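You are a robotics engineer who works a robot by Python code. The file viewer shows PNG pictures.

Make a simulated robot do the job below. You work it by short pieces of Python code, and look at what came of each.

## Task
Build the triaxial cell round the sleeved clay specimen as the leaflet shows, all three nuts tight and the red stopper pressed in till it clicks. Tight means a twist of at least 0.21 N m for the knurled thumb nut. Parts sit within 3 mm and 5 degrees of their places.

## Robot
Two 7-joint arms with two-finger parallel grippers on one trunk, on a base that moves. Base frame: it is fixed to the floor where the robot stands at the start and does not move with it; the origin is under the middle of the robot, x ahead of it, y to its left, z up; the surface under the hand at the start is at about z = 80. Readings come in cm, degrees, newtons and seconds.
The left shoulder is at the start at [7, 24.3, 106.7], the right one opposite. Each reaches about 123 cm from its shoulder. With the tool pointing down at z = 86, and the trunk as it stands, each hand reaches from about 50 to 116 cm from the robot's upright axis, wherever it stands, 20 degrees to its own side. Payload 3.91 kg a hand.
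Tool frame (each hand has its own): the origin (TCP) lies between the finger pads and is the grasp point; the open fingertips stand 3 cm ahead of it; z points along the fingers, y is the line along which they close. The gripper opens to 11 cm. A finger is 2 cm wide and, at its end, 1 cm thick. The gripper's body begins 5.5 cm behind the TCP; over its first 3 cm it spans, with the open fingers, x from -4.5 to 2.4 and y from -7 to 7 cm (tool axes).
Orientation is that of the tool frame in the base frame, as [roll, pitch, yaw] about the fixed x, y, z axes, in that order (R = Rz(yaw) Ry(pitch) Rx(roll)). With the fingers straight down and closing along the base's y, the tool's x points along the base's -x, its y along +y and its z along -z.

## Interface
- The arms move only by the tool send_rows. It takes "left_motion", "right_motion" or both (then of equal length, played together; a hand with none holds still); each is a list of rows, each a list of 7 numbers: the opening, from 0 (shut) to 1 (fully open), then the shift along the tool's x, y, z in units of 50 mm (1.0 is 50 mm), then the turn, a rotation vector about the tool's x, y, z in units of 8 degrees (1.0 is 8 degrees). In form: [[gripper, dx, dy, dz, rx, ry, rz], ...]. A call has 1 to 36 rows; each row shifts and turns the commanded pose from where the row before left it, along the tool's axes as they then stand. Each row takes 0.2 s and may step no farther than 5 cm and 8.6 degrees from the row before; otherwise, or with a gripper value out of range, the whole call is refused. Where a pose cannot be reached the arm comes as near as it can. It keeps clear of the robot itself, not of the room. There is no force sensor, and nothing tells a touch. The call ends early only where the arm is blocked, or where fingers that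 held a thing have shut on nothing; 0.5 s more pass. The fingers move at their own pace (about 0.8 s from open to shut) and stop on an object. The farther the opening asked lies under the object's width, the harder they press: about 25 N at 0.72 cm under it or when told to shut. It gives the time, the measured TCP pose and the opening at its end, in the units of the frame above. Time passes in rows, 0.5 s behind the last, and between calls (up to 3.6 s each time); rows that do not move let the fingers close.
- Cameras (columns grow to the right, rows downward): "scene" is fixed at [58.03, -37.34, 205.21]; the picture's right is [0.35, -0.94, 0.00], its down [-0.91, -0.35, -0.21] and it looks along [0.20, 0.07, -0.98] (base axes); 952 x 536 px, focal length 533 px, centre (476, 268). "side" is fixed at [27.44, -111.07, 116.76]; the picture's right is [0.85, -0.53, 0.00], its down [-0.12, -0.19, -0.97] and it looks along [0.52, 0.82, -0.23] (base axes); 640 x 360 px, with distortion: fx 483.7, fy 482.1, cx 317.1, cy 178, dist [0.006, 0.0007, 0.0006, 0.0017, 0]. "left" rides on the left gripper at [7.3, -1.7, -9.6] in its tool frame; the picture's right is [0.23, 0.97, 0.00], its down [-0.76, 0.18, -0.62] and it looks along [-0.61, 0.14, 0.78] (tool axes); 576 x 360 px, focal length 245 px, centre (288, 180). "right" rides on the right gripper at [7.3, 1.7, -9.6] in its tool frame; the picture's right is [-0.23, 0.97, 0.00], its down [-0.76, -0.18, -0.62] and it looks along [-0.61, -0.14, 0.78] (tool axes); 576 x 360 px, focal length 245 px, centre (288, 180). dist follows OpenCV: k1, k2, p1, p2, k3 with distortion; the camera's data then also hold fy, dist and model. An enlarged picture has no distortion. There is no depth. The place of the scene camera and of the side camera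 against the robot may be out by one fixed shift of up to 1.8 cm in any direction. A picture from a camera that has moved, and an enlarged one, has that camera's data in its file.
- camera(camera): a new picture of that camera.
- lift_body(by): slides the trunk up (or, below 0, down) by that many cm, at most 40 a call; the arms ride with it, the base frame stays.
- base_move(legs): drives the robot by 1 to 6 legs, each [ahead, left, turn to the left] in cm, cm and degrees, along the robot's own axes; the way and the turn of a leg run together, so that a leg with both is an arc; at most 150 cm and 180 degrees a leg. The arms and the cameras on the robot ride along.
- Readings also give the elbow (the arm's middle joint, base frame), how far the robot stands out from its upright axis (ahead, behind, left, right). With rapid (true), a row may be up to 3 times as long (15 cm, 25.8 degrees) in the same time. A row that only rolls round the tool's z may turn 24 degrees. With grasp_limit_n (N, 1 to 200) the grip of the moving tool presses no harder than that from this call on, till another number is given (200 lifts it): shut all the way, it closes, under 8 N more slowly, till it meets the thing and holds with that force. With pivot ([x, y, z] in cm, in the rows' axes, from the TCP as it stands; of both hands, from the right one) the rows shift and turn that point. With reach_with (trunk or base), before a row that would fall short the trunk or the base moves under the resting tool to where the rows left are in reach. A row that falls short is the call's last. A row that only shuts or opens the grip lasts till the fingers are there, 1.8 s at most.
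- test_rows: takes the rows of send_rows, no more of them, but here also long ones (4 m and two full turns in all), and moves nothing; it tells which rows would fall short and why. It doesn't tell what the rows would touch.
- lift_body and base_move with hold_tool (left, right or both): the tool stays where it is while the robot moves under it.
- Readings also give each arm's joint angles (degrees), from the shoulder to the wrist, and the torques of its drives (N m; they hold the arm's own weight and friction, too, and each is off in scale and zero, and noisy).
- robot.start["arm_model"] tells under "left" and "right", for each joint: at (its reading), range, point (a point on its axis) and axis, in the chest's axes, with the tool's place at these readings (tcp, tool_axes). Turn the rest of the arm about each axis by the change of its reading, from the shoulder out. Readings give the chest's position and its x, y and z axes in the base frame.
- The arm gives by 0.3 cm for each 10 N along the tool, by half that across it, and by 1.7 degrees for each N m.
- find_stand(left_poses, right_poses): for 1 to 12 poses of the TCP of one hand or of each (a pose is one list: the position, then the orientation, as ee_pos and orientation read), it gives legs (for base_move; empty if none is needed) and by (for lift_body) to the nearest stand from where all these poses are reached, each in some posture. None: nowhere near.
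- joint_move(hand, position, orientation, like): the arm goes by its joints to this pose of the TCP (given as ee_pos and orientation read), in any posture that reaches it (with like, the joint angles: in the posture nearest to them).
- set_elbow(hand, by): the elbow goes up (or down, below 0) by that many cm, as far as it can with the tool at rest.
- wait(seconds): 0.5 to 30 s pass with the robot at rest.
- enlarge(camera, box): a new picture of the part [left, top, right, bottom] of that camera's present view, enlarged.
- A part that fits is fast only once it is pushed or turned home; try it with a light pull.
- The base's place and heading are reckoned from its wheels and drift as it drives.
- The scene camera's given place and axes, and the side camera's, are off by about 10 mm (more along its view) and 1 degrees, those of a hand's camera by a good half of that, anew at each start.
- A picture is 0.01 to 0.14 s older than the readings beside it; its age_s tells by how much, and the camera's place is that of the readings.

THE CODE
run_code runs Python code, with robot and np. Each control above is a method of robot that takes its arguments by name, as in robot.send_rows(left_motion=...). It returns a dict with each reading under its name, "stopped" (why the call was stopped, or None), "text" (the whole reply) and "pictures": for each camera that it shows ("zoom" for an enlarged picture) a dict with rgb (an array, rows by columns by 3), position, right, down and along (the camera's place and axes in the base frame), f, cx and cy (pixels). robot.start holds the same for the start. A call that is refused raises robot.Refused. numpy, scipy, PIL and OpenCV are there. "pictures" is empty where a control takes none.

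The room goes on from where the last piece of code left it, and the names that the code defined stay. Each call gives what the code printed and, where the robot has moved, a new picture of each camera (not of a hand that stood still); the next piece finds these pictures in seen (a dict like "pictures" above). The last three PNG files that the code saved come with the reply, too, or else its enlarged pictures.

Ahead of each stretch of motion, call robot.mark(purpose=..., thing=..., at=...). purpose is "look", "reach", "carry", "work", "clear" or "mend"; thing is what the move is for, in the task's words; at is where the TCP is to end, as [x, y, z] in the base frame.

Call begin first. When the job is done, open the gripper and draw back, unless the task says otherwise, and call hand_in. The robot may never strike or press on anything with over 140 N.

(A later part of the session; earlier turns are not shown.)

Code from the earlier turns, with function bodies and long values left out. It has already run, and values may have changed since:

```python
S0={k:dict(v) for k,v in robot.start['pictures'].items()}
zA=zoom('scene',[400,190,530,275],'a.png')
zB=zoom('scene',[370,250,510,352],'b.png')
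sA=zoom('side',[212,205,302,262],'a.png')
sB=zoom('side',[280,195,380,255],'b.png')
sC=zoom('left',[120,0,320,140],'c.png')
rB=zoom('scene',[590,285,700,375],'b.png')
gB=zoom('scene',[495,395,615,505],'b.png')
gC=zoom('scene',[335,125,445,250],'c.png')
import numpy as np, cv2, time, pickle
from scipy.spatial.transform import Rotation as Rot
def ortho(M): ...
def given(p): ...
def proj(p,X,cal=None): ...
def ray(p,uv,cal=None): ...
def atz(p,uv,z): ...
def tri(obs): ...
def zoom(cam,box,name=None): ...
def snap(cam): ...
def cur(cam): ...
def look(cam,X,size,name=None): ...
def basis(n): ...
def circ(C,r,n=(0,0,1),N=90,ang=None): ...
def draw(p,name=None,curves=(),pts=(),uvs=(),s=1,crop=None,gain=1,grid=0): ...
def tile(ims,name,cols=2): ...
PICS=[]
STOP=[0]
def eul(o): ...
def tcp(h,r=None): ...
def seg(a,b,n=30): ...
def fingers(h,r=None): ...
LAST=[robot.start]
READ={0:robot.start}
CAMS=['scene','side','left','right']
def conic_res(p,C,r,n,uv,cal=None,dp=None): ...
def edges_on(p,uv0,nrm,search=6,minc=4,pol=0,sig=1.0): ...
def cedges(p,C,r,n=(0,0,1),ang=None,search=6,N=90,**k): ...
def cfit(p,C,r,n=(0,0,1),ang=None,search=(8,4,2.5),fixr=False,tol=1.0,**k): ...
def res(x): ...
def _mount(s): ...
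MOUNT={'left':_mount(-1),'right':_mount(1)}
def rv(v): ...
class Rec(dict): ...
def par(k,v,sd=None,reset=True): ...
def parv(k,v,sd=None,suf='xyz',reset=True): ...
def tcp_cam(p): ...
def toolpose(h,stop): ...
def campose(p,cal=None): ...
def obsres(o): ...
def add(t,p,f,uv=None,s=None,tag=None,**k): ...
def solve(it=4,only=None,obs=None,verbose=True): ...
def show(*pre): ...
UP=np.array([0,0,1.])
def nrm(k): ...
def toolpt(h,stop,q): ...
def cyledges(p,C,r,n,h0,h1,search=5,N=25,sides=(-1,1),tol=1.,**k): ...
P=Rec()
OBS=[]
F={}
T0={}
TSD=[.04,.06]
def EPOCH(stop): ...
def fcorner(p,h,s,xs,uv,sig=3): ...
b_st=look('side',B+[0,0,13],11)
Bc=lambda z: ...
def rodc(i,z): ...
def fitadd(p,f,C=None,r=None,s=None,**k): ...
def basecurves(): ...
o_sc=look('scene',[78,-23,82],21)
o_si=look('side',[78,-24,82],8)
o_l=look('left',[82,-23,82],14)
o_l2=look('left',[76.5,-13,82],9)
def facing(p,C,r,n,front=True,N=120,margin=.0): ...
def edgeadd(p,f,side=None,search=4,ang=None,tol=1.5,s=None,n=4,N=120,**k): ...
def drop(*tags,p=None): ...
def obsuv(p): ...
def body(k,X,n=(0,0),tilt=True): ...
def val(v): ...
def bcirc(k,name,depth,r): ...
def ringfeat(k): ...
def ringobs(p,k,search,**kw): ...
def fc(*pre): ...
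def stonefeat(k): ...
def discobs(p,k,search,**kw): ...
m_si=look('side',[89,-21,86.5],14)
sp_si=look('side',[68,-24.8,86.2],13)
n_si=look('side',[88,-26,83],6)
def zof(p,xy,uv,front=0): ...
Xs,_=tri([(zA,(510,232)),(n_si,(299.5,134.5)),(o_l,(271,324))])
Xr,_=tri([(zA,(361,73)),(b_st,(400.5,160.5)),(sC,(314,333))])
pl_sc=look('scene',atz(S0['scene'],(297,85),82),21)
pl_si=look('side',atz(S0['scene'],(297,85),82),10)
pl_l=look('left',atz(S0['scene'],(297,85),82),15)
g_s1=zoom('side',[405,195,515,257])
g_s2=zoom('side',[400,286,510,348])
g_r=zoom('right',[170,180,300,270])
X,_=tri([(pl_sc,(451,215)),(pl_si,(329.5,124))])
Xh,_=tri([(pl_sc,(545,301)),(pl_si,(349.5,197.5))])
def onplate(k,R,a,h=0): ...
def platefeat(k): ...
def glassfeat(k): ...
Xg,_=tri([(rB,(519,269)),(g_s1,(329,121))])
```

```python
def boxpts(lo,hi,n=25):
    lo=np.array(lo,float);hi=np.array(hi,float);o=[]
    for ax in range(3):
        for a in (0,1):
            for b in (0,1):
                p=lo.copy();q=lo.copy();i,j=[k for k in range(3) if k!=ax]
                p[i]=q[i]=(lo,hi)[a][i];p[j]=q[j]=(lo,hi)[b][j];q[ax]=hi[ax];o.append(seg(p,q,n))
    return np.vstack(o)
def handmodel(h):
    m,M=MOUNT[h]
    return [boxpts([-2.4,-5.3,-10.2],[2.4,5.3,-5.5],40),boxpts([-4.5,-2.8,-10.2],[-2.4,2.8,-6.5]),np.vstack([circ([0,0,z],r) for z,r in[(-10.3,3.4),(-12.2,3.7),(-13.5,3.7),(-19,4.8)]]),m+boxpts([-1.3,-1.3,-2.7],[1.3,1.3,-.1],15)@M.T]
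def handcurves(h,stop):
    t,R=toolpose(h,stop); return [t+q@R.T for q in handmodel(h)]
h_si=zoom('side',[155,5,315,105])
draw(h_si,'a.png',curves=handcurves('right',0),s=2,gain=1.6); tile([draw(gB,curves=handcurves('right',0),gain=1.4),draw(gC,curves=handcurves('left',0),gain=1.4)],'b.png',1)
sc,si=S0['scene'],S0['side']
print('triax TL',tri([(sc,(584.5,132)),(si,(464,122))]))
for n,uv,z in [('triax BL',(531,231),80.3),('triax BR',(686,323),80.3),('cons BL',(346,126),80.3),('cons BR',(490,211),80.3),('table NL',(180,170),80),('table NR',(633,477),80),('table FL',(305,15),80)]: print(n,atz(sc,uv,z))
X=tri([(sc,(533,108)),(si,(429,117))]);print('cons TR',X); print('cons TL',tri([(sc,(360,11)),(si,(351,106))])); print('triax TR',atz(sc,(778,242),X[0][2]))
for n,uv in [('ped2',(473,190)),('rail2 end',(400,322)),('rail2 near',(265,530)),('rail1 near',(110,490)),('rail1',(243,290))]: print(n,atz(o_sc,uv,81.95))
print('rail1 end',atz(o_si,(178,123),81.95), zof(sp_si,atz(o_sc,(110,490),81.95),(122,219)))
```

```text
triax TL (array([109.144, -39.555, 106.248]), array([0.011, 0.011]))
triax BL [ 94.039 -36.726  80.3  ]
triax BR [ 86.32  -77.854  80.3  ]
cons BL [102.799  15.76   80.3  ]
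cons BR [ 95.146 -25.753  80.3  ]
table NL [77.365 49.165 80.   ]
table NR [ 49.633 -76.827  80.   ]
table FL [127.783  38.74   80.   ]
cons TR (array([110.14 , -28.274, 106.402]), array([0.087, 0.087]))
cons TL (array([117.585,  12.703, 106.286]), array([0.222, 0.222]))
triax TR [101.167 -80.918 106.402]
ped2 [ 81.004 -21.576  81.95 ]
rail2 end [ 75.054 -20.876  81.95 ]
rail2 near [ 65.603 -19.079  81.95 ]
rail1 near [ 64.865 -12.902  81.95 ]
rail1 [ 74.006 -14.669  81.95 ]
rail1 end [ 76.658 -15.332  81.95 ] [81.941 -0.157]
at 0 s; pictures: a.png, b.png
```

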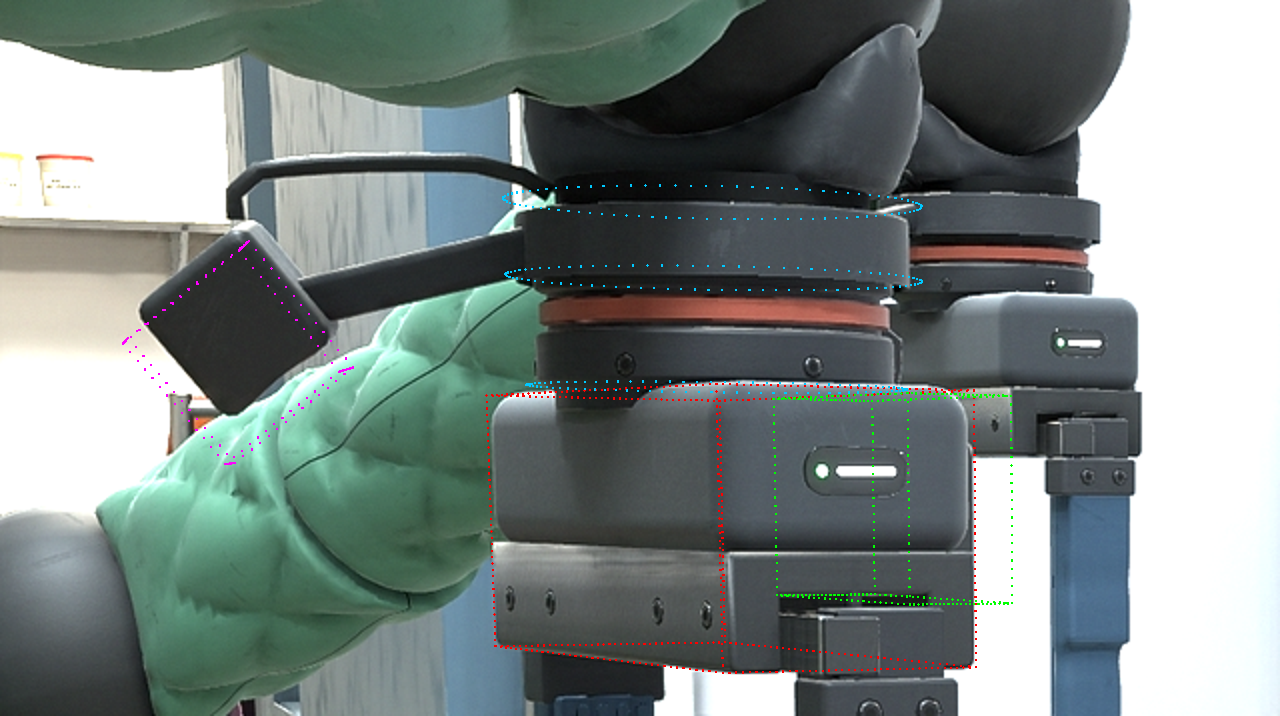

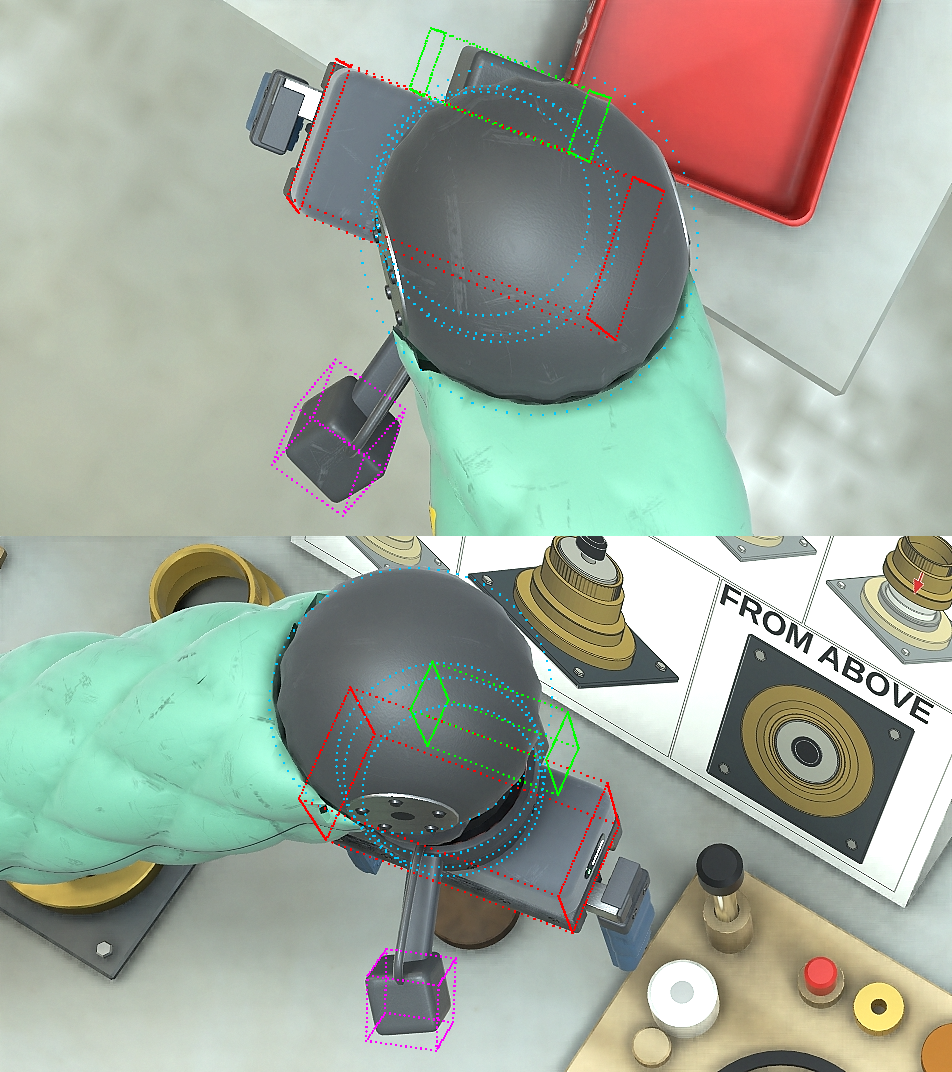

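```python
lib6=r'''
RD=np.diag([-1.,1,-1])
def Rz(a): return rv([0,0,np.radians(a)])
def down(yaw,n=(0,0,1)):
    """tool along -n; yaw 0 = closing along base y"""
    n=np.asarray(n,float)/np.linalg.norm(n); ax=np.cross(UP,n); s=np.linalg.norm(ax)
    return (rv(ax/s*np.arcsin(s)) if s>1e-9 else np.eye(3))@Rz(yaw)@RD
def split(R,near=0):
    n=-R[:,2]; Q=down(0,n).T@R; y=-np.degrees(np.arctan2(Q[1,0],Q[0,0])); return y+360*np.round((near-y)/360),n
def W(pos=None,yaw=None,n=None,w=None,r=0,v=None): return dict(pos=pos,yaw=yaw,n=n,w=w,r=r,v=v)
def plan(h,wps,v=4.2,vr=7.5,acc=.35,start=None):
    """waypoints -> poses per row; r rounds a corner, v limits cm a row on the leg to that point"""
    s=start or CMD[h]; Q=[np.r_[s['pos'],s['yaw'],np.degrees(s['n'][:2]),s['w']]]
    for w in wps:
        q=Q[-1].copy()
        if w['pos'] is not None: q[:3]=w['pos']
        if w['yaw'] is not None: q[3]=w['yaw']
        if w['n'] is not None: q[4:6]=np.degrees((np.array(w['n'],float)/np.linalg.norm(w['n']))[:2])
        if w['w'] is not None: q[6]=w['w']
        Q.append(q)
    V=[w['v'] or v for w in wps]; pts=[Q[0]]; vs=[V[0]]; a=Q[0]
    for i in range(1,len(Q)):
        r=wps[i-1]['r'] if i<len(Q)-1 else 0
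        if r:
            f0=min(1,r/np.linalg.norm(Q[i][:3]-a[:3])); f1=min(1 if (i+1==len(Q)-1 or not wps[i]['r']) else .5,r/np.linalg.norm(Q[i+1][:3]-Q[i][:3]))
            b=Q[i]+(a-Q[i])*f0; c=Q[i]+(Q[i+1]-Q[i])*f1
        else: b=c=Q[i]
        for t in np.linspace(0,1,101)[1:]: pts.append(a+(b-a)*t); vs.append(V[i-1])
        if r:
            for t in np.linspace(0,1,101)[1:]: pts.append((1-t)**2*b+2*t*(1-t)*Q[i]+t*t*c); vs.append(V[i-1]*(1-t)+V[i]*t)
        a=c
    pts=np.array(pts); d=np.diff(pts,axis=0); dl=np.linalg.norm(d[:,:3],axis=1)
    ds=np.maximum(np.maximum(dl/v,np.linalg.norm(d[:,3:6],axis=1)/vr),1e-9); S=np.r_[0,np.cumsum(ds)]
    u=np.minimum(1,np.array(vs)/v); u[0]=u[-1]=0
    for i in range(1,len(u)): u[i]=min(u[i],np.sqrt(u[i-1]**2+2*acc*ds[i-1]))
    for i in range(len(u)-2,-1,-1): u[i]=min(u[i],np.sqrt(u[i+1]**2+2*acc*.7*ds[i]))
    T=np.r_[0,np.cumsum(2*ds/(u[1:]+u[:-1]))]; N=max(1,int(np.ceil(T[-1]-.05))); t=np.linspace(0,T[-1],N+1)
    return np.stack([np.interp(t,T,pts[:,k]) for k in range(7)],1)
def qn(q): x=np.radians(q[4:6]); return np.r_[x,np.sqrt(1-x@x)]
def torows(Qs):
    rows=[]
    for a,b in zip(Qs[:-1],Qs[1:]):
        Ra,Rb=down(a[3],qn(a)),down(b[3],qn(b))
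        rows.append([float(np.clip(b[6]/11,0,1))]+(Ra.T@(b[:3]-a[:3])/5).tolist()+(np.degrees(Rot.from_matrix(Ra.T@Rb).as_rotvec())/8).tolist())
    return rows
def state(q): return dict(pos=q[:3].copy(),yaw=float(q[3]),n=qn(q),w=float(q[6]))
def took(r):
    STOP[0]+=1; LAST[0]=r; READ[STOP[0]]={k:v for k,v in r.items() if k!='pictures'}
def report(h):
    r=LAST[0]; t,R=tcp(h); y,n=split(R,CMD[h]['yaw']); c=CMD[h]; tc,Rc=tcp_cam(cur(h)); yc,nc=split(Rc,c['yaw'])
    print('stop',STOP[0],'t',r['time_s'],'stopped:',r['stopped'],'| w',r[h+'_width'],'chest',r['chest position'],'base',r['robot x, y, heading'])
    print(' cmd',c['pos'],round(c['yaw'],2),np.degrees(c['n'][:2]),'| read-cmd',t-c['pos'],round(y-c['yaw'],2),np.degrees(n-c['n'])[:2],'| cam-cmd',tc-c['pos'],round(yc-c['yaw'],2),np.degrees(nc-c['n'])[:2])
    print(' q',r[h+'_joint angles'],'tau',r[h+'_joint torques'],'elbow',r[h+'_elbow'])
def test(h,wps,**k):
    rows=torows(plan(h,wps,**k)); r=robot.test_rows(**{h+'_motion':rows}); print(len(rows),'rows:',r['text']); return r
def run(h,Qs,force=None,quiet=False,**kw):
    rows=torows(Qs); assert len(rows)<=36,len(rows)
    if force: kw['grasp_limit_n']=force
    r=robot.send_rows(**{h+'_motion':rows},**kw); took(r); CMD[h]=state(Qs[-1]); CMDS[STOP[0]]={k:dict(v) for k,v in CMD.items()}
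    if not quiet or r['stopped']: report(h)
    if r['stopped']: print(r['text']); raise RuntimeError('stopped')
    return r
def move(h,wps,force=None,quiet=False,**k): return run(h,plan(h,wps,**k),force,quiet)
def grip(h,w,force=None,quiet=False):
    s=CMD[h]; q=np.r_[s['pos'],s['yaw'],np.degrees(s['n'][:2]),w]; return run(h,np.array([q,q]),force,quiet)
def mark(purpose,thing,at): robot.mark(purpose=purpose,thing=thing,at=[round(float(a),2) for a in at])
'''
exec(lib6)
CMD={}; CMDS={}
for h in ('left','right'):
    t,R=tcp(h); tc,Rc=tcp_cam(cur(h)); y,n=split(Rc); print(h,t,tc,split(R),split(Rc)); CMD[h]=dict(pos=(t+tc)/2,yaw=0.,n=UP.copy(),w=11.)
Lw=[W([108.28,31.23,108],0,w=6.5,r=14),W([108.28,31.23,95],w=6)]
r=test('left',Lw+[W([108.28,31.23,85.4])]); print({k:v for k,v in r.items() if k!='text'})
n=nrm('ring'); Rg=down(20,n); G=P.v('ring')+Rg[:,1]*5.305+n*(3-.42); print(G)
r=test('right',[W(G+n*16,20,n,w=2.2,r=10),W(G+n*3.5),W(G)])
```

```text
left [ 80.28 -11.66 111.86] [ 80.332 -11.766 111.868] (np.float64(-7.016709298534876e-15), array([-0., -0.,  1.])) (np.float64(0.001241539554002585), array([ 0., -0.,  1.]))
right [ 53.31 -51.37 107.84] [ 53.268 -51.412 107.851] (np.float64(0.09991273349309612), array([ 0.002, -0.002,  1.   ])) (np.float64(0.10258627745577154), array([ 0.001, -0.001,  1.   ]))
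20 rows: every row is in reach
{'stopped': None, 'every row is in reach': '', 'pictures': {}}
[ 77.638 -19.752  84.941]
17 rows: right hand would fall short: row 12, 13, 14, 16 (row 12: the arm would meet the other arm; short by 1.9 cm and 1.0 degrees; another posture of the arm reaches the last pose; with reach_with the robot looks for a place from which the rows are in reach)
at 0 s; pictures: scene, side
```

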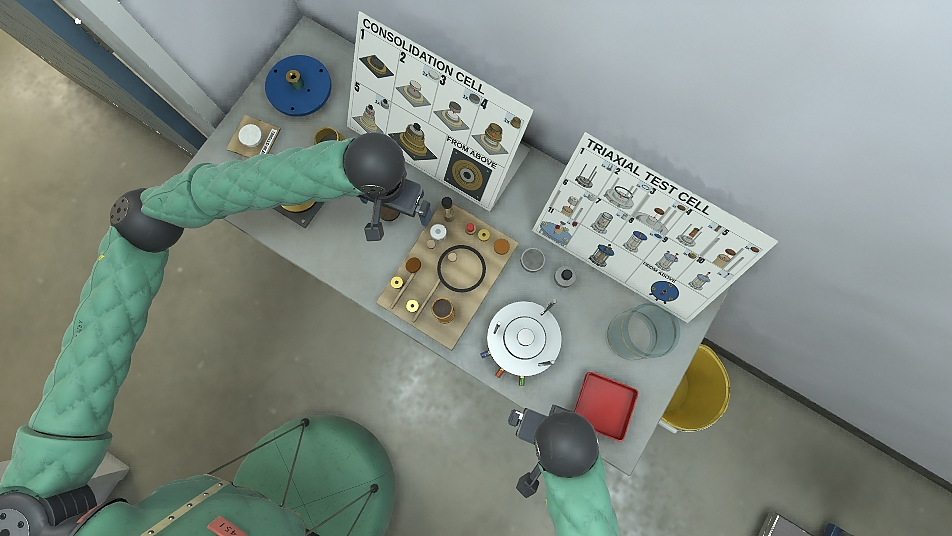

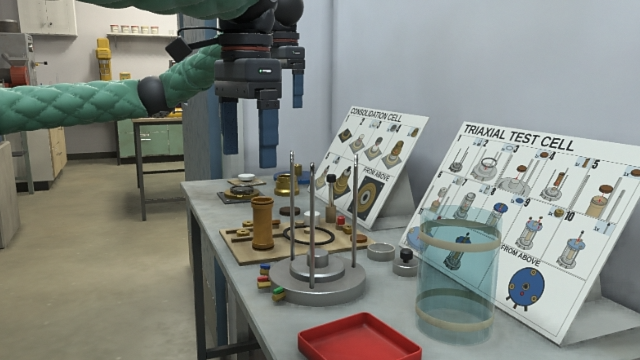

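```python
def longrows(h,poses):
    s=CMD[h]; Q=[np.r_[s['pos'],s['yaw'],np.degrees(s['n'][:2]),s['w']]]+[np.r_[p[:3],p[3],(p[4:6] if len(p)>4 else [0,0]),s['w']] for p in poses]
    return torows(np.array(Q))
r=robot.test_rows(left_motion=longrows('left',[[108.3,31.2,96,0],[108.3,31.2,85.4,0],[108.3,31.2,100,0],[80,-10,110,-60],[69.3,-43.8,110,-94],[69.3,-43.8,104.7,-94]]),
 right_motion=longrows('right',[[53,-55,108,0],[53,-60,108,0],[53,-65,108,0],[53,-70,108,0],[53,-72,108,0],[53,-72,108,0]])); print(r['text'])
mark('reach','blue top plate',[108.28,31.23,96])
move('left',[W([108.28,31.23,106],0,w=6.5,r=14),W([108.28,31.23,96],w=6)])
```

```text
every row is in reach
stop 1 t 4.0 stopped: None | w 6.1 chest [0.87, -0.21, 106.56] base [-0.04, 0.35, 0.2]
 cmd [108.28  31.23  96.  ] 0.0 [0. 0.] | read-cmd [0.   0.09 0.02] -0.1 [ 0.2 -0.1] | cam-cmd [0.048 0.067 0.179] 0.01 [ 0.278 -0.134]
 q [94.5, 21.9, -87.2, 37.0, 88.9, -95.7, 15.1] tau [87.31, -2.95, 18.99, 1.19, -0.11, -1.03, 0.32] elbow [58.55, 41.23, 111.02]
at 4 s; pictures: scene, left, side
```

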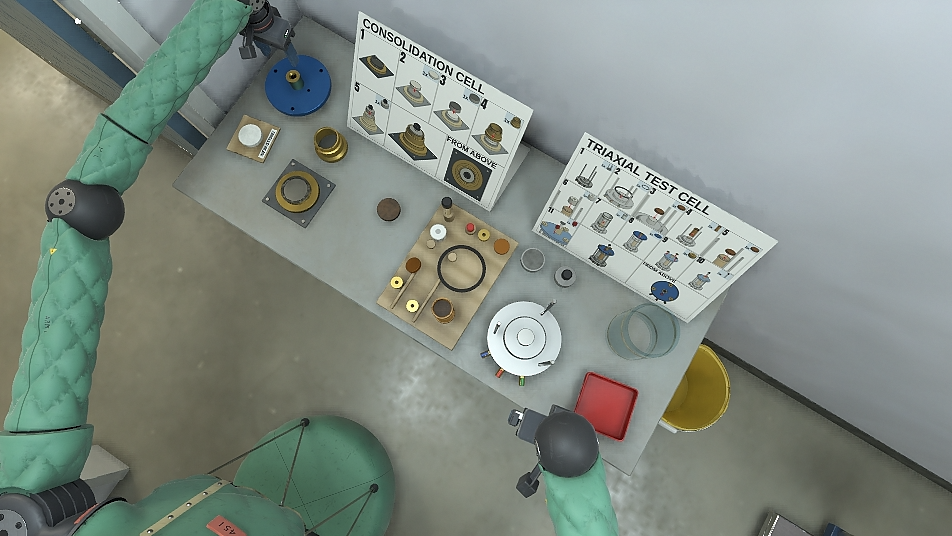

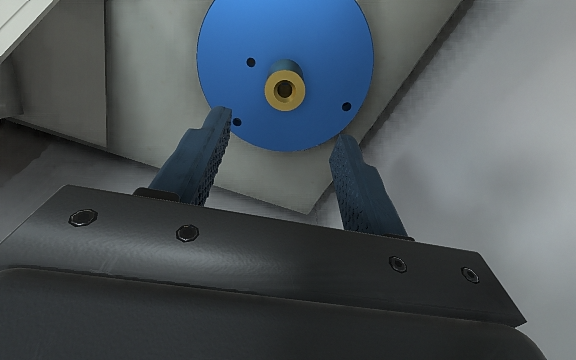

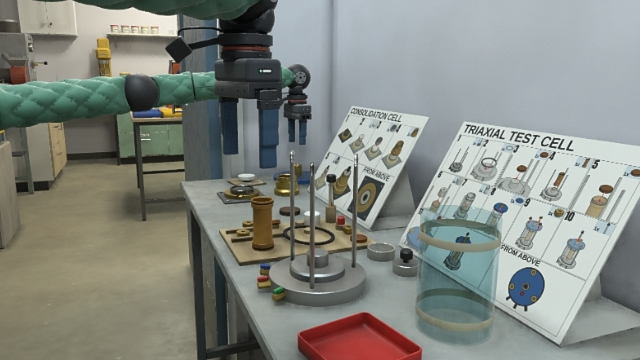

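```python
lib7=r'''
AM=robot.start['arm_model']
def fk(h,q,r=None,dz=0):
    r=r or LAST[0]; m=AM[h]; pts=np.array(m['point'],float); ax=np.array(m['axis'],float); t=np.array(m['tcp'],float); R=np.array(m['tool_axes']).T
    for i in range(7):
        Q=rv(ax[i]/np.linalg.norm(ax[i])*np.radians(q[i]-m['at'][i])); o=pts[i].copy()
        pts[i+1:]=(pts[i+1:]-o)@Q.T+o; ax[i+1:]=ax[i+1:]@Q.T; t=Q@(t-o)+o; R=Q@R
    C=ortho(np.array(r['chest axes']).T); c=np.array(r['chest position'])+[0,0,dz]
    return pts@C.T+c,ax@C.T,C@t+c,C@R
def jac(h,q,r=None,dz=0):
    p,a,t,R=fk(h,q,r,dz); return np.vstack([np.cross(a,t-p).T,a.T])
def ik(h,q,pos,Rt,dz=0,elbow=None):
    q=np.array(q,float)
    for _ in range(200):
        p,a,t,R=fk(h,q,None,dz); e=np.r_[pos-t,Rot.from_matrix(Rt@R.T).as_rotvec()*30]; J=jac(h,q,None,dz)*np.r_[1,1,1,30,30,30][:,None]
        if elbow is not None: e=np.r_[e,elbow-p[3,2]]; J=np.vstack([J,np.r_[np.cross(a[:3],p[3]-p[:3])[:,2],0,0,0,0]])
        if np.abs(e).max()<.01: break
        e*=min(1,1.5/np.linalg.norm(e)); q+=np.degrees(J.T@np.linalg.solve(J@J.T+.01*np.eye(len(e)),e))
    return q
def armclear(h,q,dz=0):
    p=fk(h,q,None,dz)[0]; S=seg(p[3],p[5],50); return min(np.linalg.norm(S[:,None]-seg(rodc(i,90),rodc(i,103),10),axis=2).min() for i in range(3))-5.4
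def sim(h,poses,q=None,dz=0):
    q=LAST[0][h+'_joint angles'] if q is None else q
    for p in poses:
        q=ik(h,q,np.array(p[:3],float),down(p[3],p[4] if len(p)>4 else UP),dz); print(np.array(p[:4]),'q',np.round(q),'elbow',np.round(fk(h,q,None,dz)[0][3]),'clear %.1f'%armclear(h,q,dz))
    return q
def toolpose(h,stop):
    k='%s@%d'%(h,stop)
    if k not in T0:
        ps=[p for p in PICS if p['cam']==h and p['stop']==stop]; t,R=tcp(h,READ[stop])
        if ps: tc,R=tcp_cam(ps[0]); t=(t+tc)/2
        T0[k]=(t,R); parv(k,[0,0,0],TSD[0]); parv(k,[0,0,0],TSD[1],'abc')
    c,R=T0[k]
    return c+P.v(k), rv(np.radians(P.v(k,'abc')))@R
'''
exec(lib7); TSD[:]=[.045,.06]
for h in ('left','right'):
    T0[h+'@0']=((T0[h+'@0'][0]+tcp(h,READ[0])[0])/2,T0[h+'@0'][1])
    print(h,tcp(h)[0],tcp_cam(cur(h))[0],fk(h,LAST[0][h+'_joint angles'])[2],fk(h,READ[0][h+'_joint angles'],READ[0])[2],fk(h,LAST[0][h+'_joint angles'])[0][3],LAST[0][h+'_elbow'])
seq=[[77.6,-19.7,85,20],[73,-40,108,-43],[73,-40,87,-43],[73,-40,108,-43],[87.7,-31.5,84.2,-15],[69.3,-43.8,108,-15],[69.3,-43.8,89,-15],[68,-25,91,-15],[77,-12.5,85,-101,nrm('stB')],[85,-16.4,85,-15],[74,-66,97,-90],[65,-43,121,-90]]
sim('right',seq)
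q=ik('right',LAST[0]['right_joint angles'],CMD['right']['pos'],down(0),0,145); print(q); sim('right',seq,q)
q=ik('right',LAST[0]['right_joint angles'],CMD['right']['pos'],down(0),15); print(q); sim('right',seq,q,15)
```

```text
left [108.28  31.32  96.02] [108.328  31.297  96.179] [107.374  31.807  96.884] [ 79.394 -11.233 112.621] [ 58.373  41.242 110.735] [58.55, 41.23, 111.02]
right [ 53.32 -51.35 107.84] [ 53.281 -51.392 107.854] [ 52.291 -50.833 108.482] [ 52.415 -50.932 108.533] [  8.569 -75.185 124.436] [8.31, -75.27, 124.18]
[ 77.6 -19.7  85.   20. ] q [ -56.  149.   38.  103.  -63.   55. -150.] elbow [ 48. -50. 131.] clear 7.1
[ 73 -40 108 -43] q [ -28.  138.   23.  103.  -51.   70. -110.] elbow [ 29. -59. 141.] clear 19.3
[ 73 -40  87 -43] q [ -42.  138.   19.  107.  -60.   52. -104.] elbow [ 37. -59. 135.] clear 1.0
[ 73 -40 108 -43] q [ -28.  138.   23.  103.  -51.   70. -110.] elbow [ 29. -59. 142.] clear 19.3
[ 87.7 -31.5  84.2 -15. ] q [ -59.  148.   33.   86.  -56.   57. -135.] elbow [ 49. -51. 128.] clear 5.5
[ 69.3 -43.8 108.  -15. ] q [ -25.  129.   25.  106.  -57.   76. -136.] elbow [ 25. -65. 138.] clear 19.5
[ 69.3 -43.8  89.  -15. ] q [ -38.  129.   21.  111.  -67.   60. -131.] elbow [ 31. -65. 132.] clear 2.4
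[ 68 -25  91 -15] q [ -42.  143.   30.  117.  -62.   54. -115.] elbow [ 39. -55. 138.] clear 8.2
[  77.   -12.5   85.  -101. ] q [-49. 181.  20.  97. -45.  59. -31.] elbow [ 50. -22. 139.] clear 24.0
[ 85.  -16.4  85.  -15. ] q [ -60.  155.   40.   91.  -58.   57. -121.] elbow [ 52. -44. 129.] clear 9.5
[ 74 -66  97 -90] q [-31. 126.  10.  89. -56.  68. -85.] elbow [ 27. -67. 133.] clear 17.5
[ 65 -43 121 -90] q [-11. 138.  16. 105. -44.  80. -68.] elbow [ 18. -59. 146.] clear 32.1
[   4.107  135.389   -9.244  121.434  -50.17    65.973 -162.943]
[ 77.6 -19.7  85.   20. ] q [ -49.  158.   26.  103.  -50.   46. -158.] elbow [ 48. -42. 137.] clear 9.7
[ 73 -40 108 -43] q [ -23.  152.    7.  103.  -33.   60. -123.] elbow [ 29. -49. 150.] clear 19.3
[ 73 -40  87 -43] q [ -38.  153.    4.  107.  -39.   40. -119.] elbow [ 40. -48. 142.] clear 1.0
[ 73 -40 108 -43] q [ -23.  152.    7.  103.  -33.   60. -123.] elbow [ 29. -49. 150.] clear 19.3
[ 87.7 -31.5  84.2 -15. ] q [ -54.  157.   20.   86.  -40.   50. -143.] elbow [ 50. -44. 133.] clear 7.0
[ 69.3 -43.8 108.  -15. ] q [ -19.  144.    8.  106.  -42.   63. -147.] elbow [ 25. -56. 147.] clear 19.5
[ 69.3 -43.8  89.  -15. ] q [ -33.  144.    5.  111.  -50.   45. -142.] elbow [ 34. -56. 141.] clear 3.0
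[ 68 -25  91 -15] q [ -35.  157.   16.  117.  -45.   41. -128.] elbow [ 39. -44. 146.] clear 8.6
[  77.   -12.5   85.  -101. ] q [-45. 200.   2.  97. -14.  48. -53.] elbow [ 46.  -5. 140.] clear 28.1
[ 85.  -16.4  85.  -15. ] q [ -53.  166.   25.   91.  -39.   48. -132.] elbow [ 51. -36. 136.] clear 13.7
[ 74 -66  97 -90] q [ -31.  145.  -11.   89.  -28.   54. -102.] elbow [ 33. -56. 142.] clear 17.4
[ 65 -43 121 -90] q [ -8. 161.  -5. 105. -19.  66. -90.] elbow [ 18. -42. 157.] clear 32.1
[   0.369  101.031   -0.604  125.881  -81.086   83.279 -144.731]
[ 77.6 -19.7  85.   20. ] q [ -69.  150.   39.  100.  -74.   49. -145.] elbow [ 53. -49. 136.] clear 8.5
[ 73 -40 108 -43] q [ -40.  133.   26.  107.  -63.   62. -103.] elbow [ 34. -62. 149.] clear 19.3
[ 73 -40  87 -43] q [-58. 136.  24. 104. -72.  45. -98.] elbow [ 43. -60. 140.] clear 1.1
[ 73 -40 108 -43] q [ -40.  133.   26.  107.  -63.   62. -103.] elbow [ 34. -62. 149.] clear 19.3
[ 87.7 -31.5  84.2 -15. ] q [ -72.  148.   37.   82.  -64.   51. -131.] elbow [ 53. -51. 133.] clear 6.9
[ 69.3 -43.8 108.  -15. ] q [ -37.  125.   27.  110.  -68.   67. -130.] elbow [ 29. -67. 145.] clear 19.5
[ 69.3 -43.8  89.  -15. ] q [ -54.  128.   25.  109.  -78.   51. -126.] elbow [ 37. -66. 139.] clear 2.8
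[ 68 -25  91 -15] q [ -57.  142.   32.  115.  -78.   48. -106.] elbow [ 46. -55. 143.] clear 8.3
[  77.   -12.5   85.  -101. ] q [-66. 174.  28.  93. -65.  61. -17.] elbow [ 58. -28. 141.] clear 22.3
[ 85.  -16.4  85.  -15. ] q [ -74.  154.   44.   87.  -70.   53. -116.] elbow [ 56. -45. 133.] clear 10.9
[ 74 -66  97 -90] q [-48. 118.  23.  89. -69.  63. -79.] elbow [ 29. -71. 137.] clear 17.8
[ 65 -43 121 -90] q [-24. 124.  26. 113. -62.  77. -56.] elbow [ 23. -68. 149.] clear 32.1
at 4 s; pictures: none, as the robot has not moved
```

```python
# use the left hand's view of the plate for the calibration
pa=look('left',P.v('pl')+[2,0,1],13)
for f in ('pl_h0','pl_h2','pl_s'): fitadd(pa,f,pol=1,N=40,search=(8,3))
fitadd(pa,'pl_bush',search=(8,3))
solve(); show('left.','left@','pl.')
n=nrm('ring'); Rg=down(20,n); G=P.v('ring')+Rg[:,1]*5.305+n*(3-.42); print(G)
wp=[W([74.5,-21,108.5],18,n,w=2.6,r=12),W(G+n*7,20,n,w=2.2)]
r=test('right',wp+[W(G)])
if 'every row' in r['text']:
    mark('reach','O-ring',G); move('right',wp)
```

```text
pl_h0 left d [-0.021  0.084 -0.   ] r 0.478 (0.475) n 40
pl_h2 left d [ 0.001  0.061 -0.   ] r 0.477 (0.475) n 40
pl_s left d [-0.007  0.045 -0.   ] r 0.409 (0.406) n 40
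pl_bush left d [-0.002  0.058 -0.   ] r 1.696 (1.699) n 90
obs 101 rms 0.47 bad []
left.x=0.214(0.026) left.y=0.441(0.049) left.z=0.065(0.079) left.a=-0.537(0.102) left.b=0.160(0.076) left.c=-0.486(0.062)
left@0.x=-0.009(0.034) left@0.y=0.007(0.031) left@0.z=0.020(0.033) left@0.a=0.020(0.055) left@0.b=0.000(0.057) left@0.c=0.002(0.052) left@1.x=-0.002(0.041) left@1.y=-0.003(0.040) left@1.z=-0.013(0.039) left@1.a=-0.006(0.056) left@1.b=-0.004(0.057) left@1.c=-0.020(0.054)
pl.x=108.266(0.060) pl.y=31.284(0.046) pl.z=81.920(0.096) pl.nx=0.000(0.000) pl.ny=0.000(0.000) pl.th=79.438(0.072)
[ 77.655 -19.705  84.949]
18 rows: every row is in reach
stop 2 t 8.3 stopped: None | w 2.41 chest [1.32, -0.03, 106.46] base [-0.04, 0.35, 0.2]
 cmd [ 78.153 -20.134  91.918] 20.0 [ 4.079 -3.509] | read-cmd [-0.213  0.234  0.002] -0.11 [0.021 0.111] | cam-cmd [-0.167  0.233 -0.059] -0.2 [-0.037  0.032]
 q [-54.8, 143.6, 46.6, 102.1, -59.7, 65.8, -152.4] tau [48.37, 5.8, 13.9, -8.66, 0.37, -0.13, 0.1] elbow [45.33, -54.07, 130.42]
at 8 s; pictures: scene, right, side, 063_zoom.png
```

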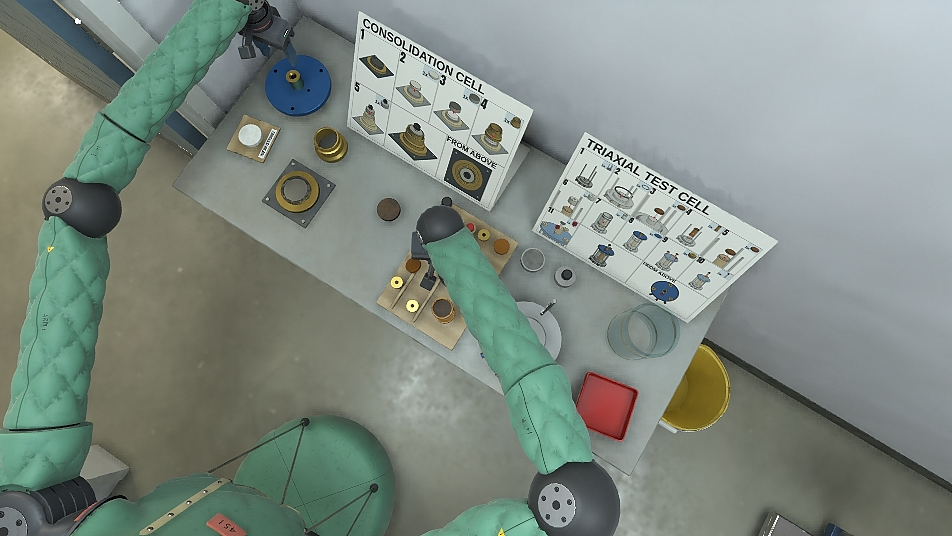

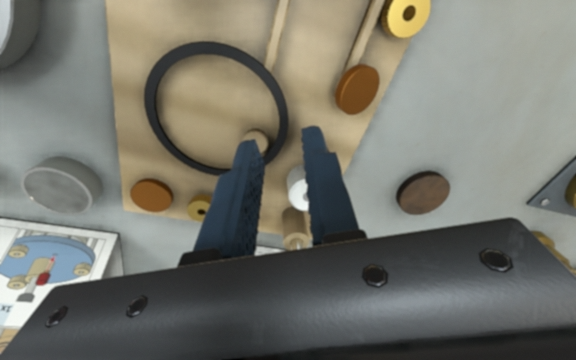

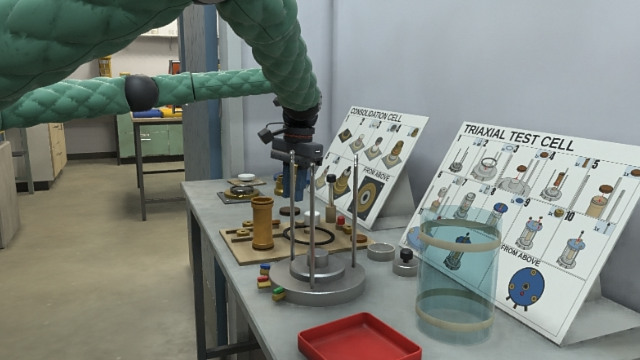

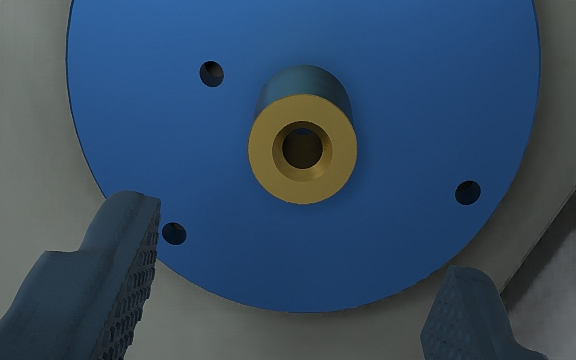

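```python
r=robot.camera(camera='right'); print({k:v for k,v in r.items() if k!='pictures'})
p=r['pictures']['right']; p['cam']='right'; print(tcp_cam(p)[0], tcp_cam(cur('right'))[0], split(tcp_cam(p)[1]),split(tcp_cam(cur('right'))[1]))
```

```text
{'stopped': None, 'text': 'taken', 'taken': ''}
[ 77.986 -19.901  91.859] [ 77.986 -19.901  91.859] (np.float64(19.79755637190835), array([ 0.071, -0.061,  0.996])) (np.float64(19.79755637190835), array([ 0.071, -0.061,  0.996]))
at 8 s; pictures: none, as the robot has not moved
```

```python
ra=look('right',P.v('ring'),14); rb=look('right',P.v('stB')+[-2,0,0],10); rc=look('right',P.v('stA'),7); rf=look('right',toolpt('right',STOP[0],[0,0,3]),3.5); sf=look('side',toolpt('right',STOP[0],[0,0,3]),8)
ringobs(ra,'ring',6); discobs(rb,'stB',6); discobs(rc,'stA',6); fitadd(rb,'n1_h',pol=1,N=40,search=(6,3))
solve(); show('right.','right@','ring','stB','O.','S.')
def fing(h,stop=None):
    stop=STOP[0] if stop is None else stop; t,R=toolpose(h,stop); w=P.get('w_%s@%d'%(h,stop),READ[stop][h+'_width'])/2+P['fg.y']; a=P['fg.x']; z=P['fg.z']; out=[]
    for s in (-1,1):
        q=np.vstack([seg([a,s*w,-3],[a,s*w,z],60),seg([a,s*w,z],[-a,s*w,z]),seg([-a,s*w,z],[-a,s*w,-3],60),seg([a,s*w,z],[a,s*(w+1),z],15)])
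        out.append(t+q@R.T)
    return out
tile([draw(ra,curves=fc('ring'),s=1.5),draw(rb,curves=fc('stB'),s=1.5),draw(rf,curves=fing('right'),gain=1.5,grid=20,s=1.5),draw(sf,curves=fing('right'),gain=1.5,grid=20,s=1.5)],'a.png')
```

```text
n1_h right d [-0.035  0.07   0.   ] r 0.437 (0.446) n 40
obs 110 rms 0.48 bad []
right.x=0.317(0.024) right.y=-0.090(0.045) right.z=0.725(0.070) right.a=0.519(0.082) right.b=-0.117(0.067) right.c=0.522(0.056)
right@0.x=-0.001(0.034) right@0.y=0.012(0.034) right@0.z=-0.037(0.032) right@0.a=0.031(0.053) right@0.b=0.026(0.057) right@0.c=-0.039(0.046) right@2.x=0.028(0.029) right@2.y=-0.058(0.028) right@2.z=0.050(0.033) right@2.a=-0.030(0.055) right@2.b=-0.036(0.055) right@2.c=0.040(0.046)
ring.x=79.250(0.038) ring.y=-24.496(0.029) ring.z=81.922(0.080) ring.nx=0.072(0.002) ring.ny=-0.061(0.002)
stB.x=75.839(0.038) stB.y=-13.578(0.029) stB.z=82.463(0.089) stB.nx=0.092(0.013) stB.ny=0.479(0.012)
O.ro=5.687(0.007) O.ri=4.925(0.006) O.t=0.357(0.014)
S.r=1.875(0.004) S.t=0.733(0.019)
at 8 s; pictures: a.png
```

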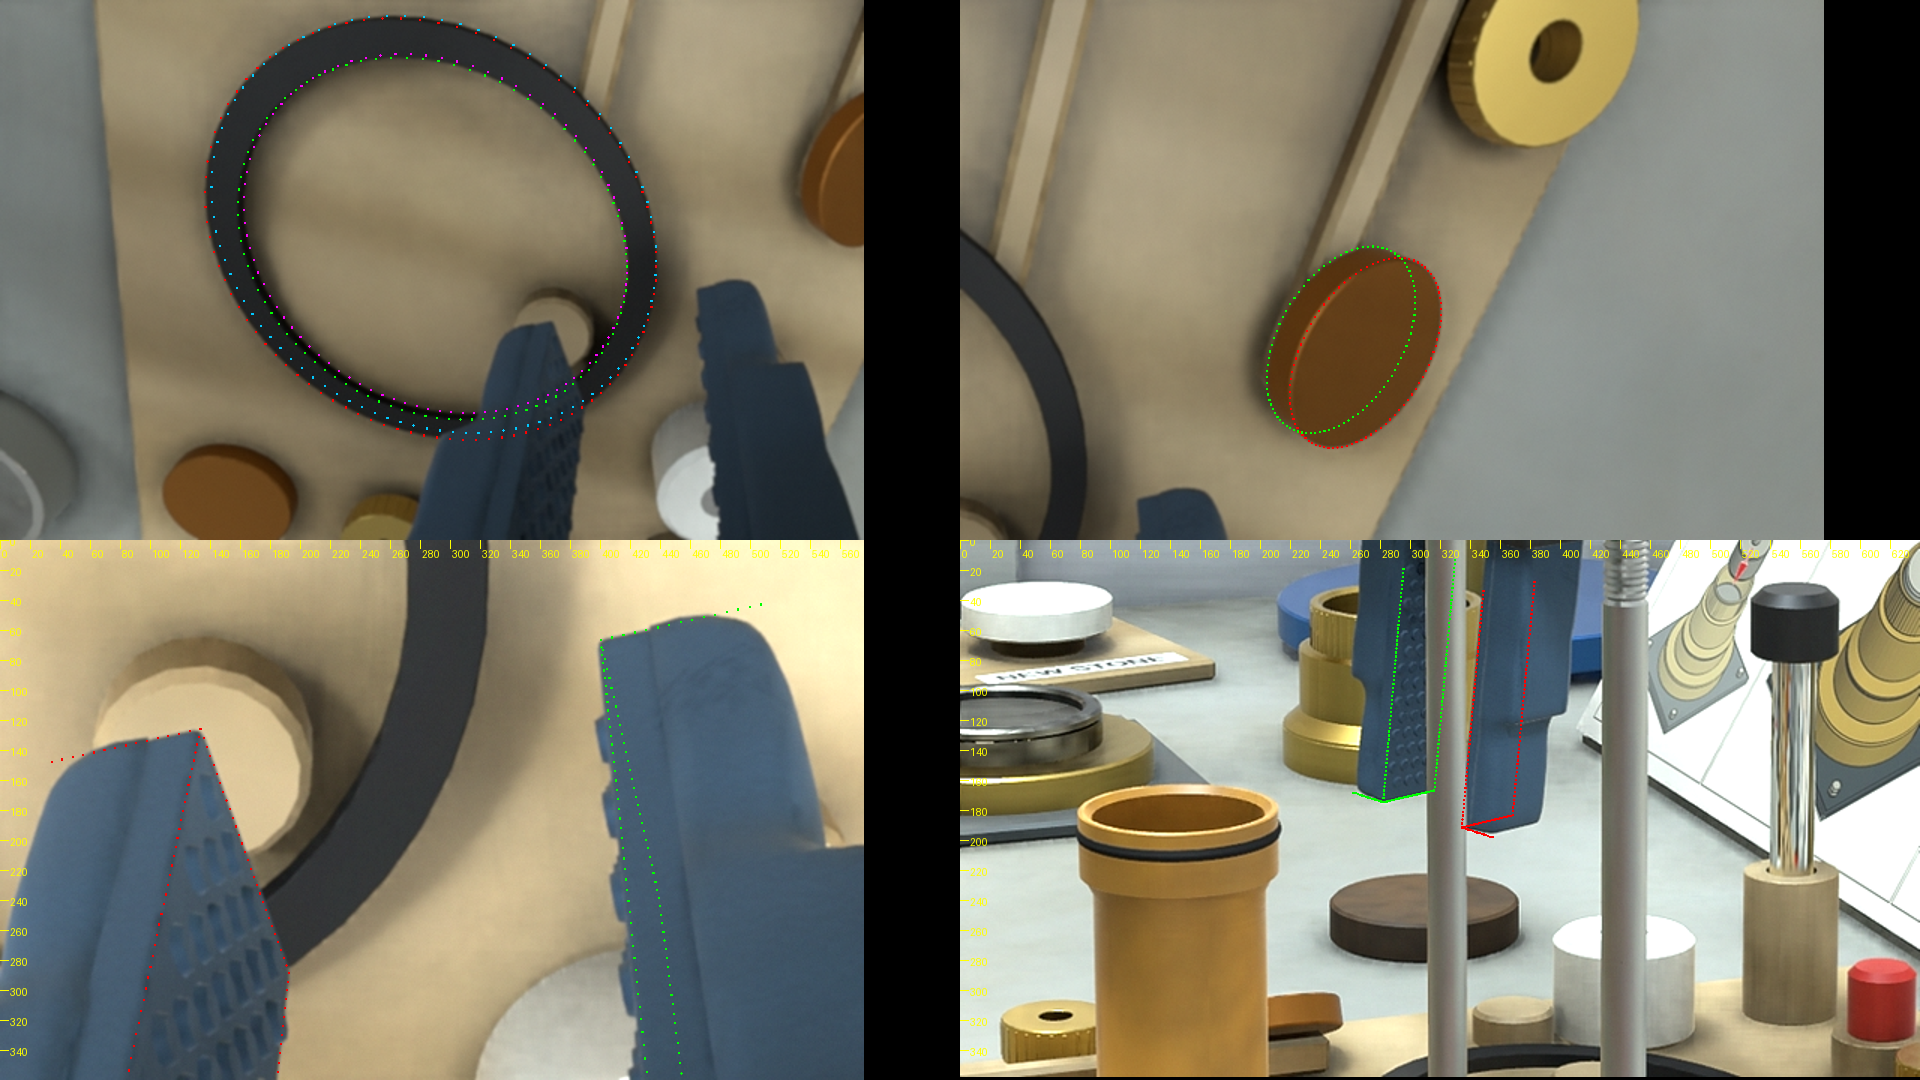

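```python
for s,xs,uv in [(-1,1,(133.5,127)),(1,1,(400,66))]: fcorner(rf,'right',s,xs,uv,2)
fcorner(sf,'right',-1,1,(335,191),1.5); fcorner(sf,'right',1,1,(283,174),1.5)
solve()
def est(h):
    cur(h); t,R=toolpose(h,STOP[0]); y,n=split(R,CMD[h]['yaw']); return t,y,n
def rebase(h):
    """take the present measured pose as the commanded one, so that the next rows are relative to it"""
    t,y,n=est(h); c=CMD[h]; OFF[h]=OFF[h]+np.r_[t-c['pos'],y-c['yaw'],np.degrees(n-c['n'])[:2]]; c.update(pos=t,yaw=y,n=n); print(' offset in all',OFF[h])
OFF={'left':np.zeros(6),'right':np.zeros(6)}
rebase('right')
n=nrm('ring'); Rg=down(20,n); G=P.v('ring')+Rg[:,1]*5.27+n*(3-.43); print(G)
move('right',[W(G,20,n)],v=2.5)
ra=look('right',toolpt('right',STOP[0],[0,0,3]),5); sf=look('side',toolpt('right',STOP[0],[0,0,3]),8); rb=look('right',P.v('ring'),14)
ringobs(rb,'ring',5); solve(); t,R=toolpose('right',STOP[0]); print(R.T@(P.v('ring')-t),R.T@nrm('ring'))
tile([draw(ra,curves=fing('right'),gain=1.5,s=1.5),draw(sf,gain=1.5,s=3,crop=(180,90,460,270))],'a.png')
```

```text
obs 114 rms 0.48 bad []
 offset in all [-0.16   0.174  0.024 -0.16  -0.065  0.063]
[ 77.646 -19.713  84.906]
stop 3 t 10.1 stopped: None | w 2.41 chest [1.34, -0.03, 106.46] base [-0.04, 0.35, 0.2]
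 cmd [ 77.646 -19.713  84.906] 20.0 [ 4.083 -3.504] | read-cmd [-0.136 -0.097  0.234] 0.39 [-0.013  0.013] | cam-cmd [-0.14  -0.187  0.285] 0.26 [-0.025  0.019]
 q [-58.7, 144.6, 44.4, 102.8, -62.8, 60.6, -151.6] tau [49.18, 6.08, 13.85, -7.1, 0.24, -0.08, -0.04] elbow [46.91, -53.47, 128.12]
obs 118 rms 0.47 bad []
[-0.106 -5.208  2.796] [-0. -0. -1.]
at 10 s; pictures: scene, right, side, a.png
```

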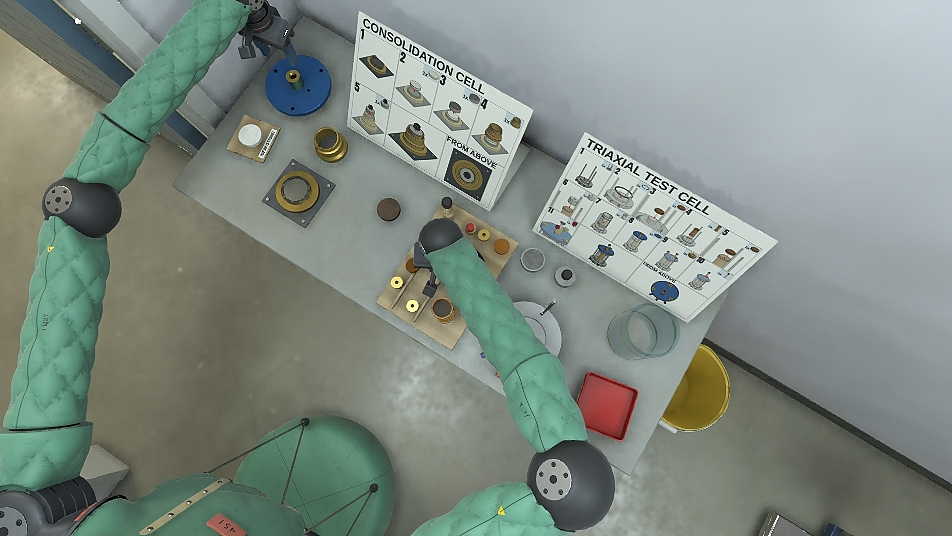

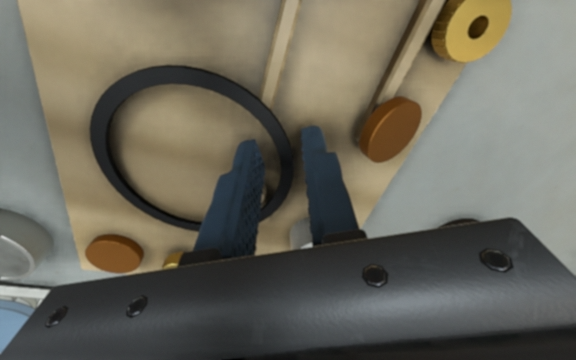

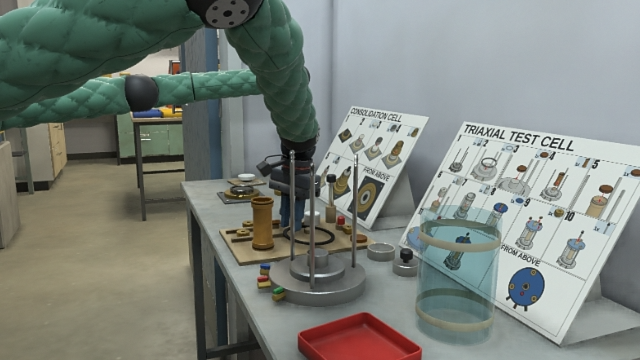

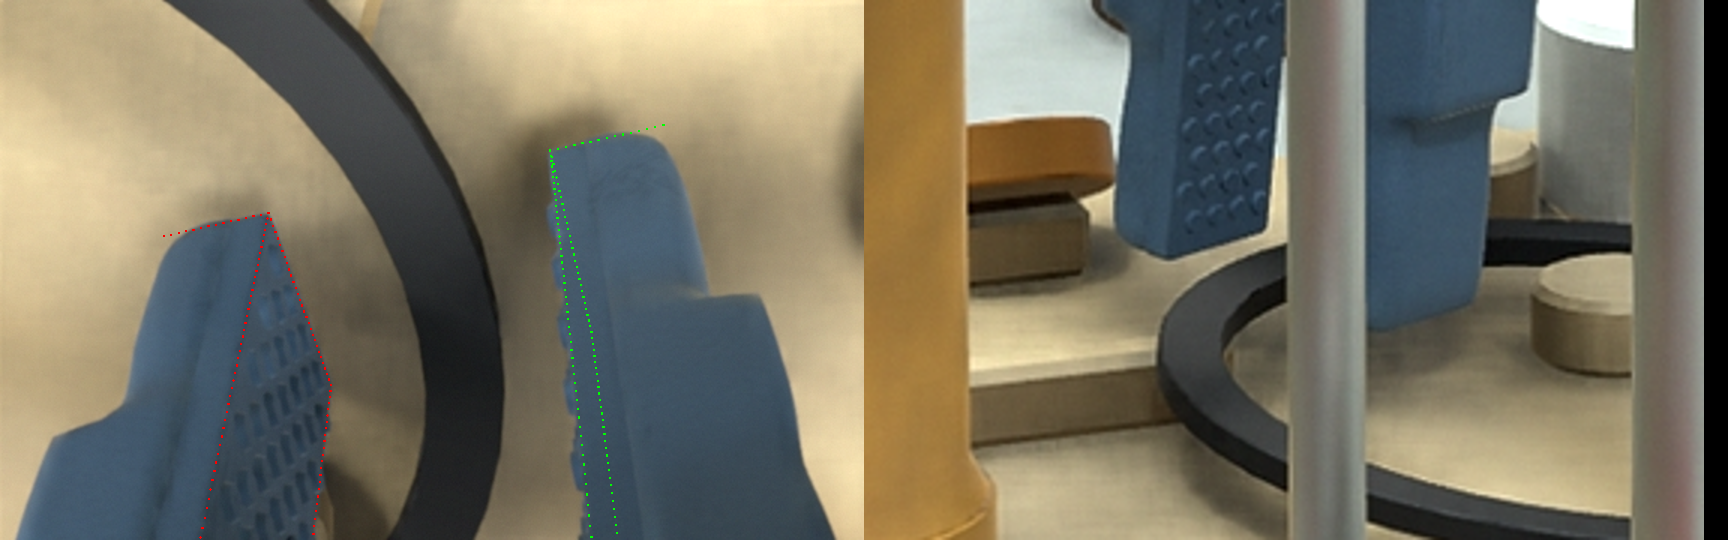

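```python
rebase('right')
n=nrm('ring'); Rg=down(20.2,n); G=P.v('ring')+Rg[:,1]*5.27+n*(3-.45); print(G)
move('right',[W(G,20.2,n)],v=2.5)
rb=look('right',P.v('ring'),14)
ringobs(rb,'ring',5); solve(); t,R=toolpose('right',STOP[0]); print(R.T@(P.v('ring')-t),R.T@nrm('ring')); show('right@')
```

```text
offset in all [-0.261  0.053  0.258  0.105 -0.084  0.076]
[ 77.611 -19.723  84.897]
stop 4 t 10.8 stopped: None | w 2.41 chest [1.34, -0.02, 106.46] base [-0.04, 0.35, 0.2]
 cmd [ 77.611 -19.723  84.897] 20.2 [ 4.073 -3.498] | read-cmd [ 0.079  0.103 -0.147] 0.2 [-0.13   0.067] | cam-cmd [ 0.145  0.094 -0.115] 0.1 [-0.019  0.037]
 q [-59.0, 144.9, 44.4, 102.6, -62.8, 60.4, -151.4] tau [48.92, 5.61, 13.92, -7.01, 0.24, -0.02, 0.08] elbow [47.79, -53.28, 127.52]
obs 122 rms 0.47 bad []
[ 0.098 -5.369  2.454] [ 0.    -0.001 -1.   ]
right@0.x=-0.002(0.032) right@0.y=0.005(0.032) right@0.z=-0.032(0.030) right@0.a=0.028(0.051) right@0.b=0.014(0.056) right@0.c=-0.038(0.046) right@2.x=0.030(0.023) right@2.y=-0.071(0.023) right@2.z=0.057(0.025) right@2.a=-0.032(0.055) right@2.b=-0.032(0.055) right@2.c=0.042(0.046) right@3.x=0.054(0.023) right@3.y=0.014(0.023) right@3.z=-0.034(0.028) right@3.a=0.009(0.058) right@3.b=0.005(0.058) right@3.c=0.009(0.060) right@4.x=-0.055(0.024) right@4.y=0.026(0.023) right@4.z=0.022(0.028) right@4.a=-0.006(0.058) right@4.b=0.003(0.058) right@4.c=-0.007(0.060)
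at 11 s; pictures: scene, right, side, 084_zoom.png
```

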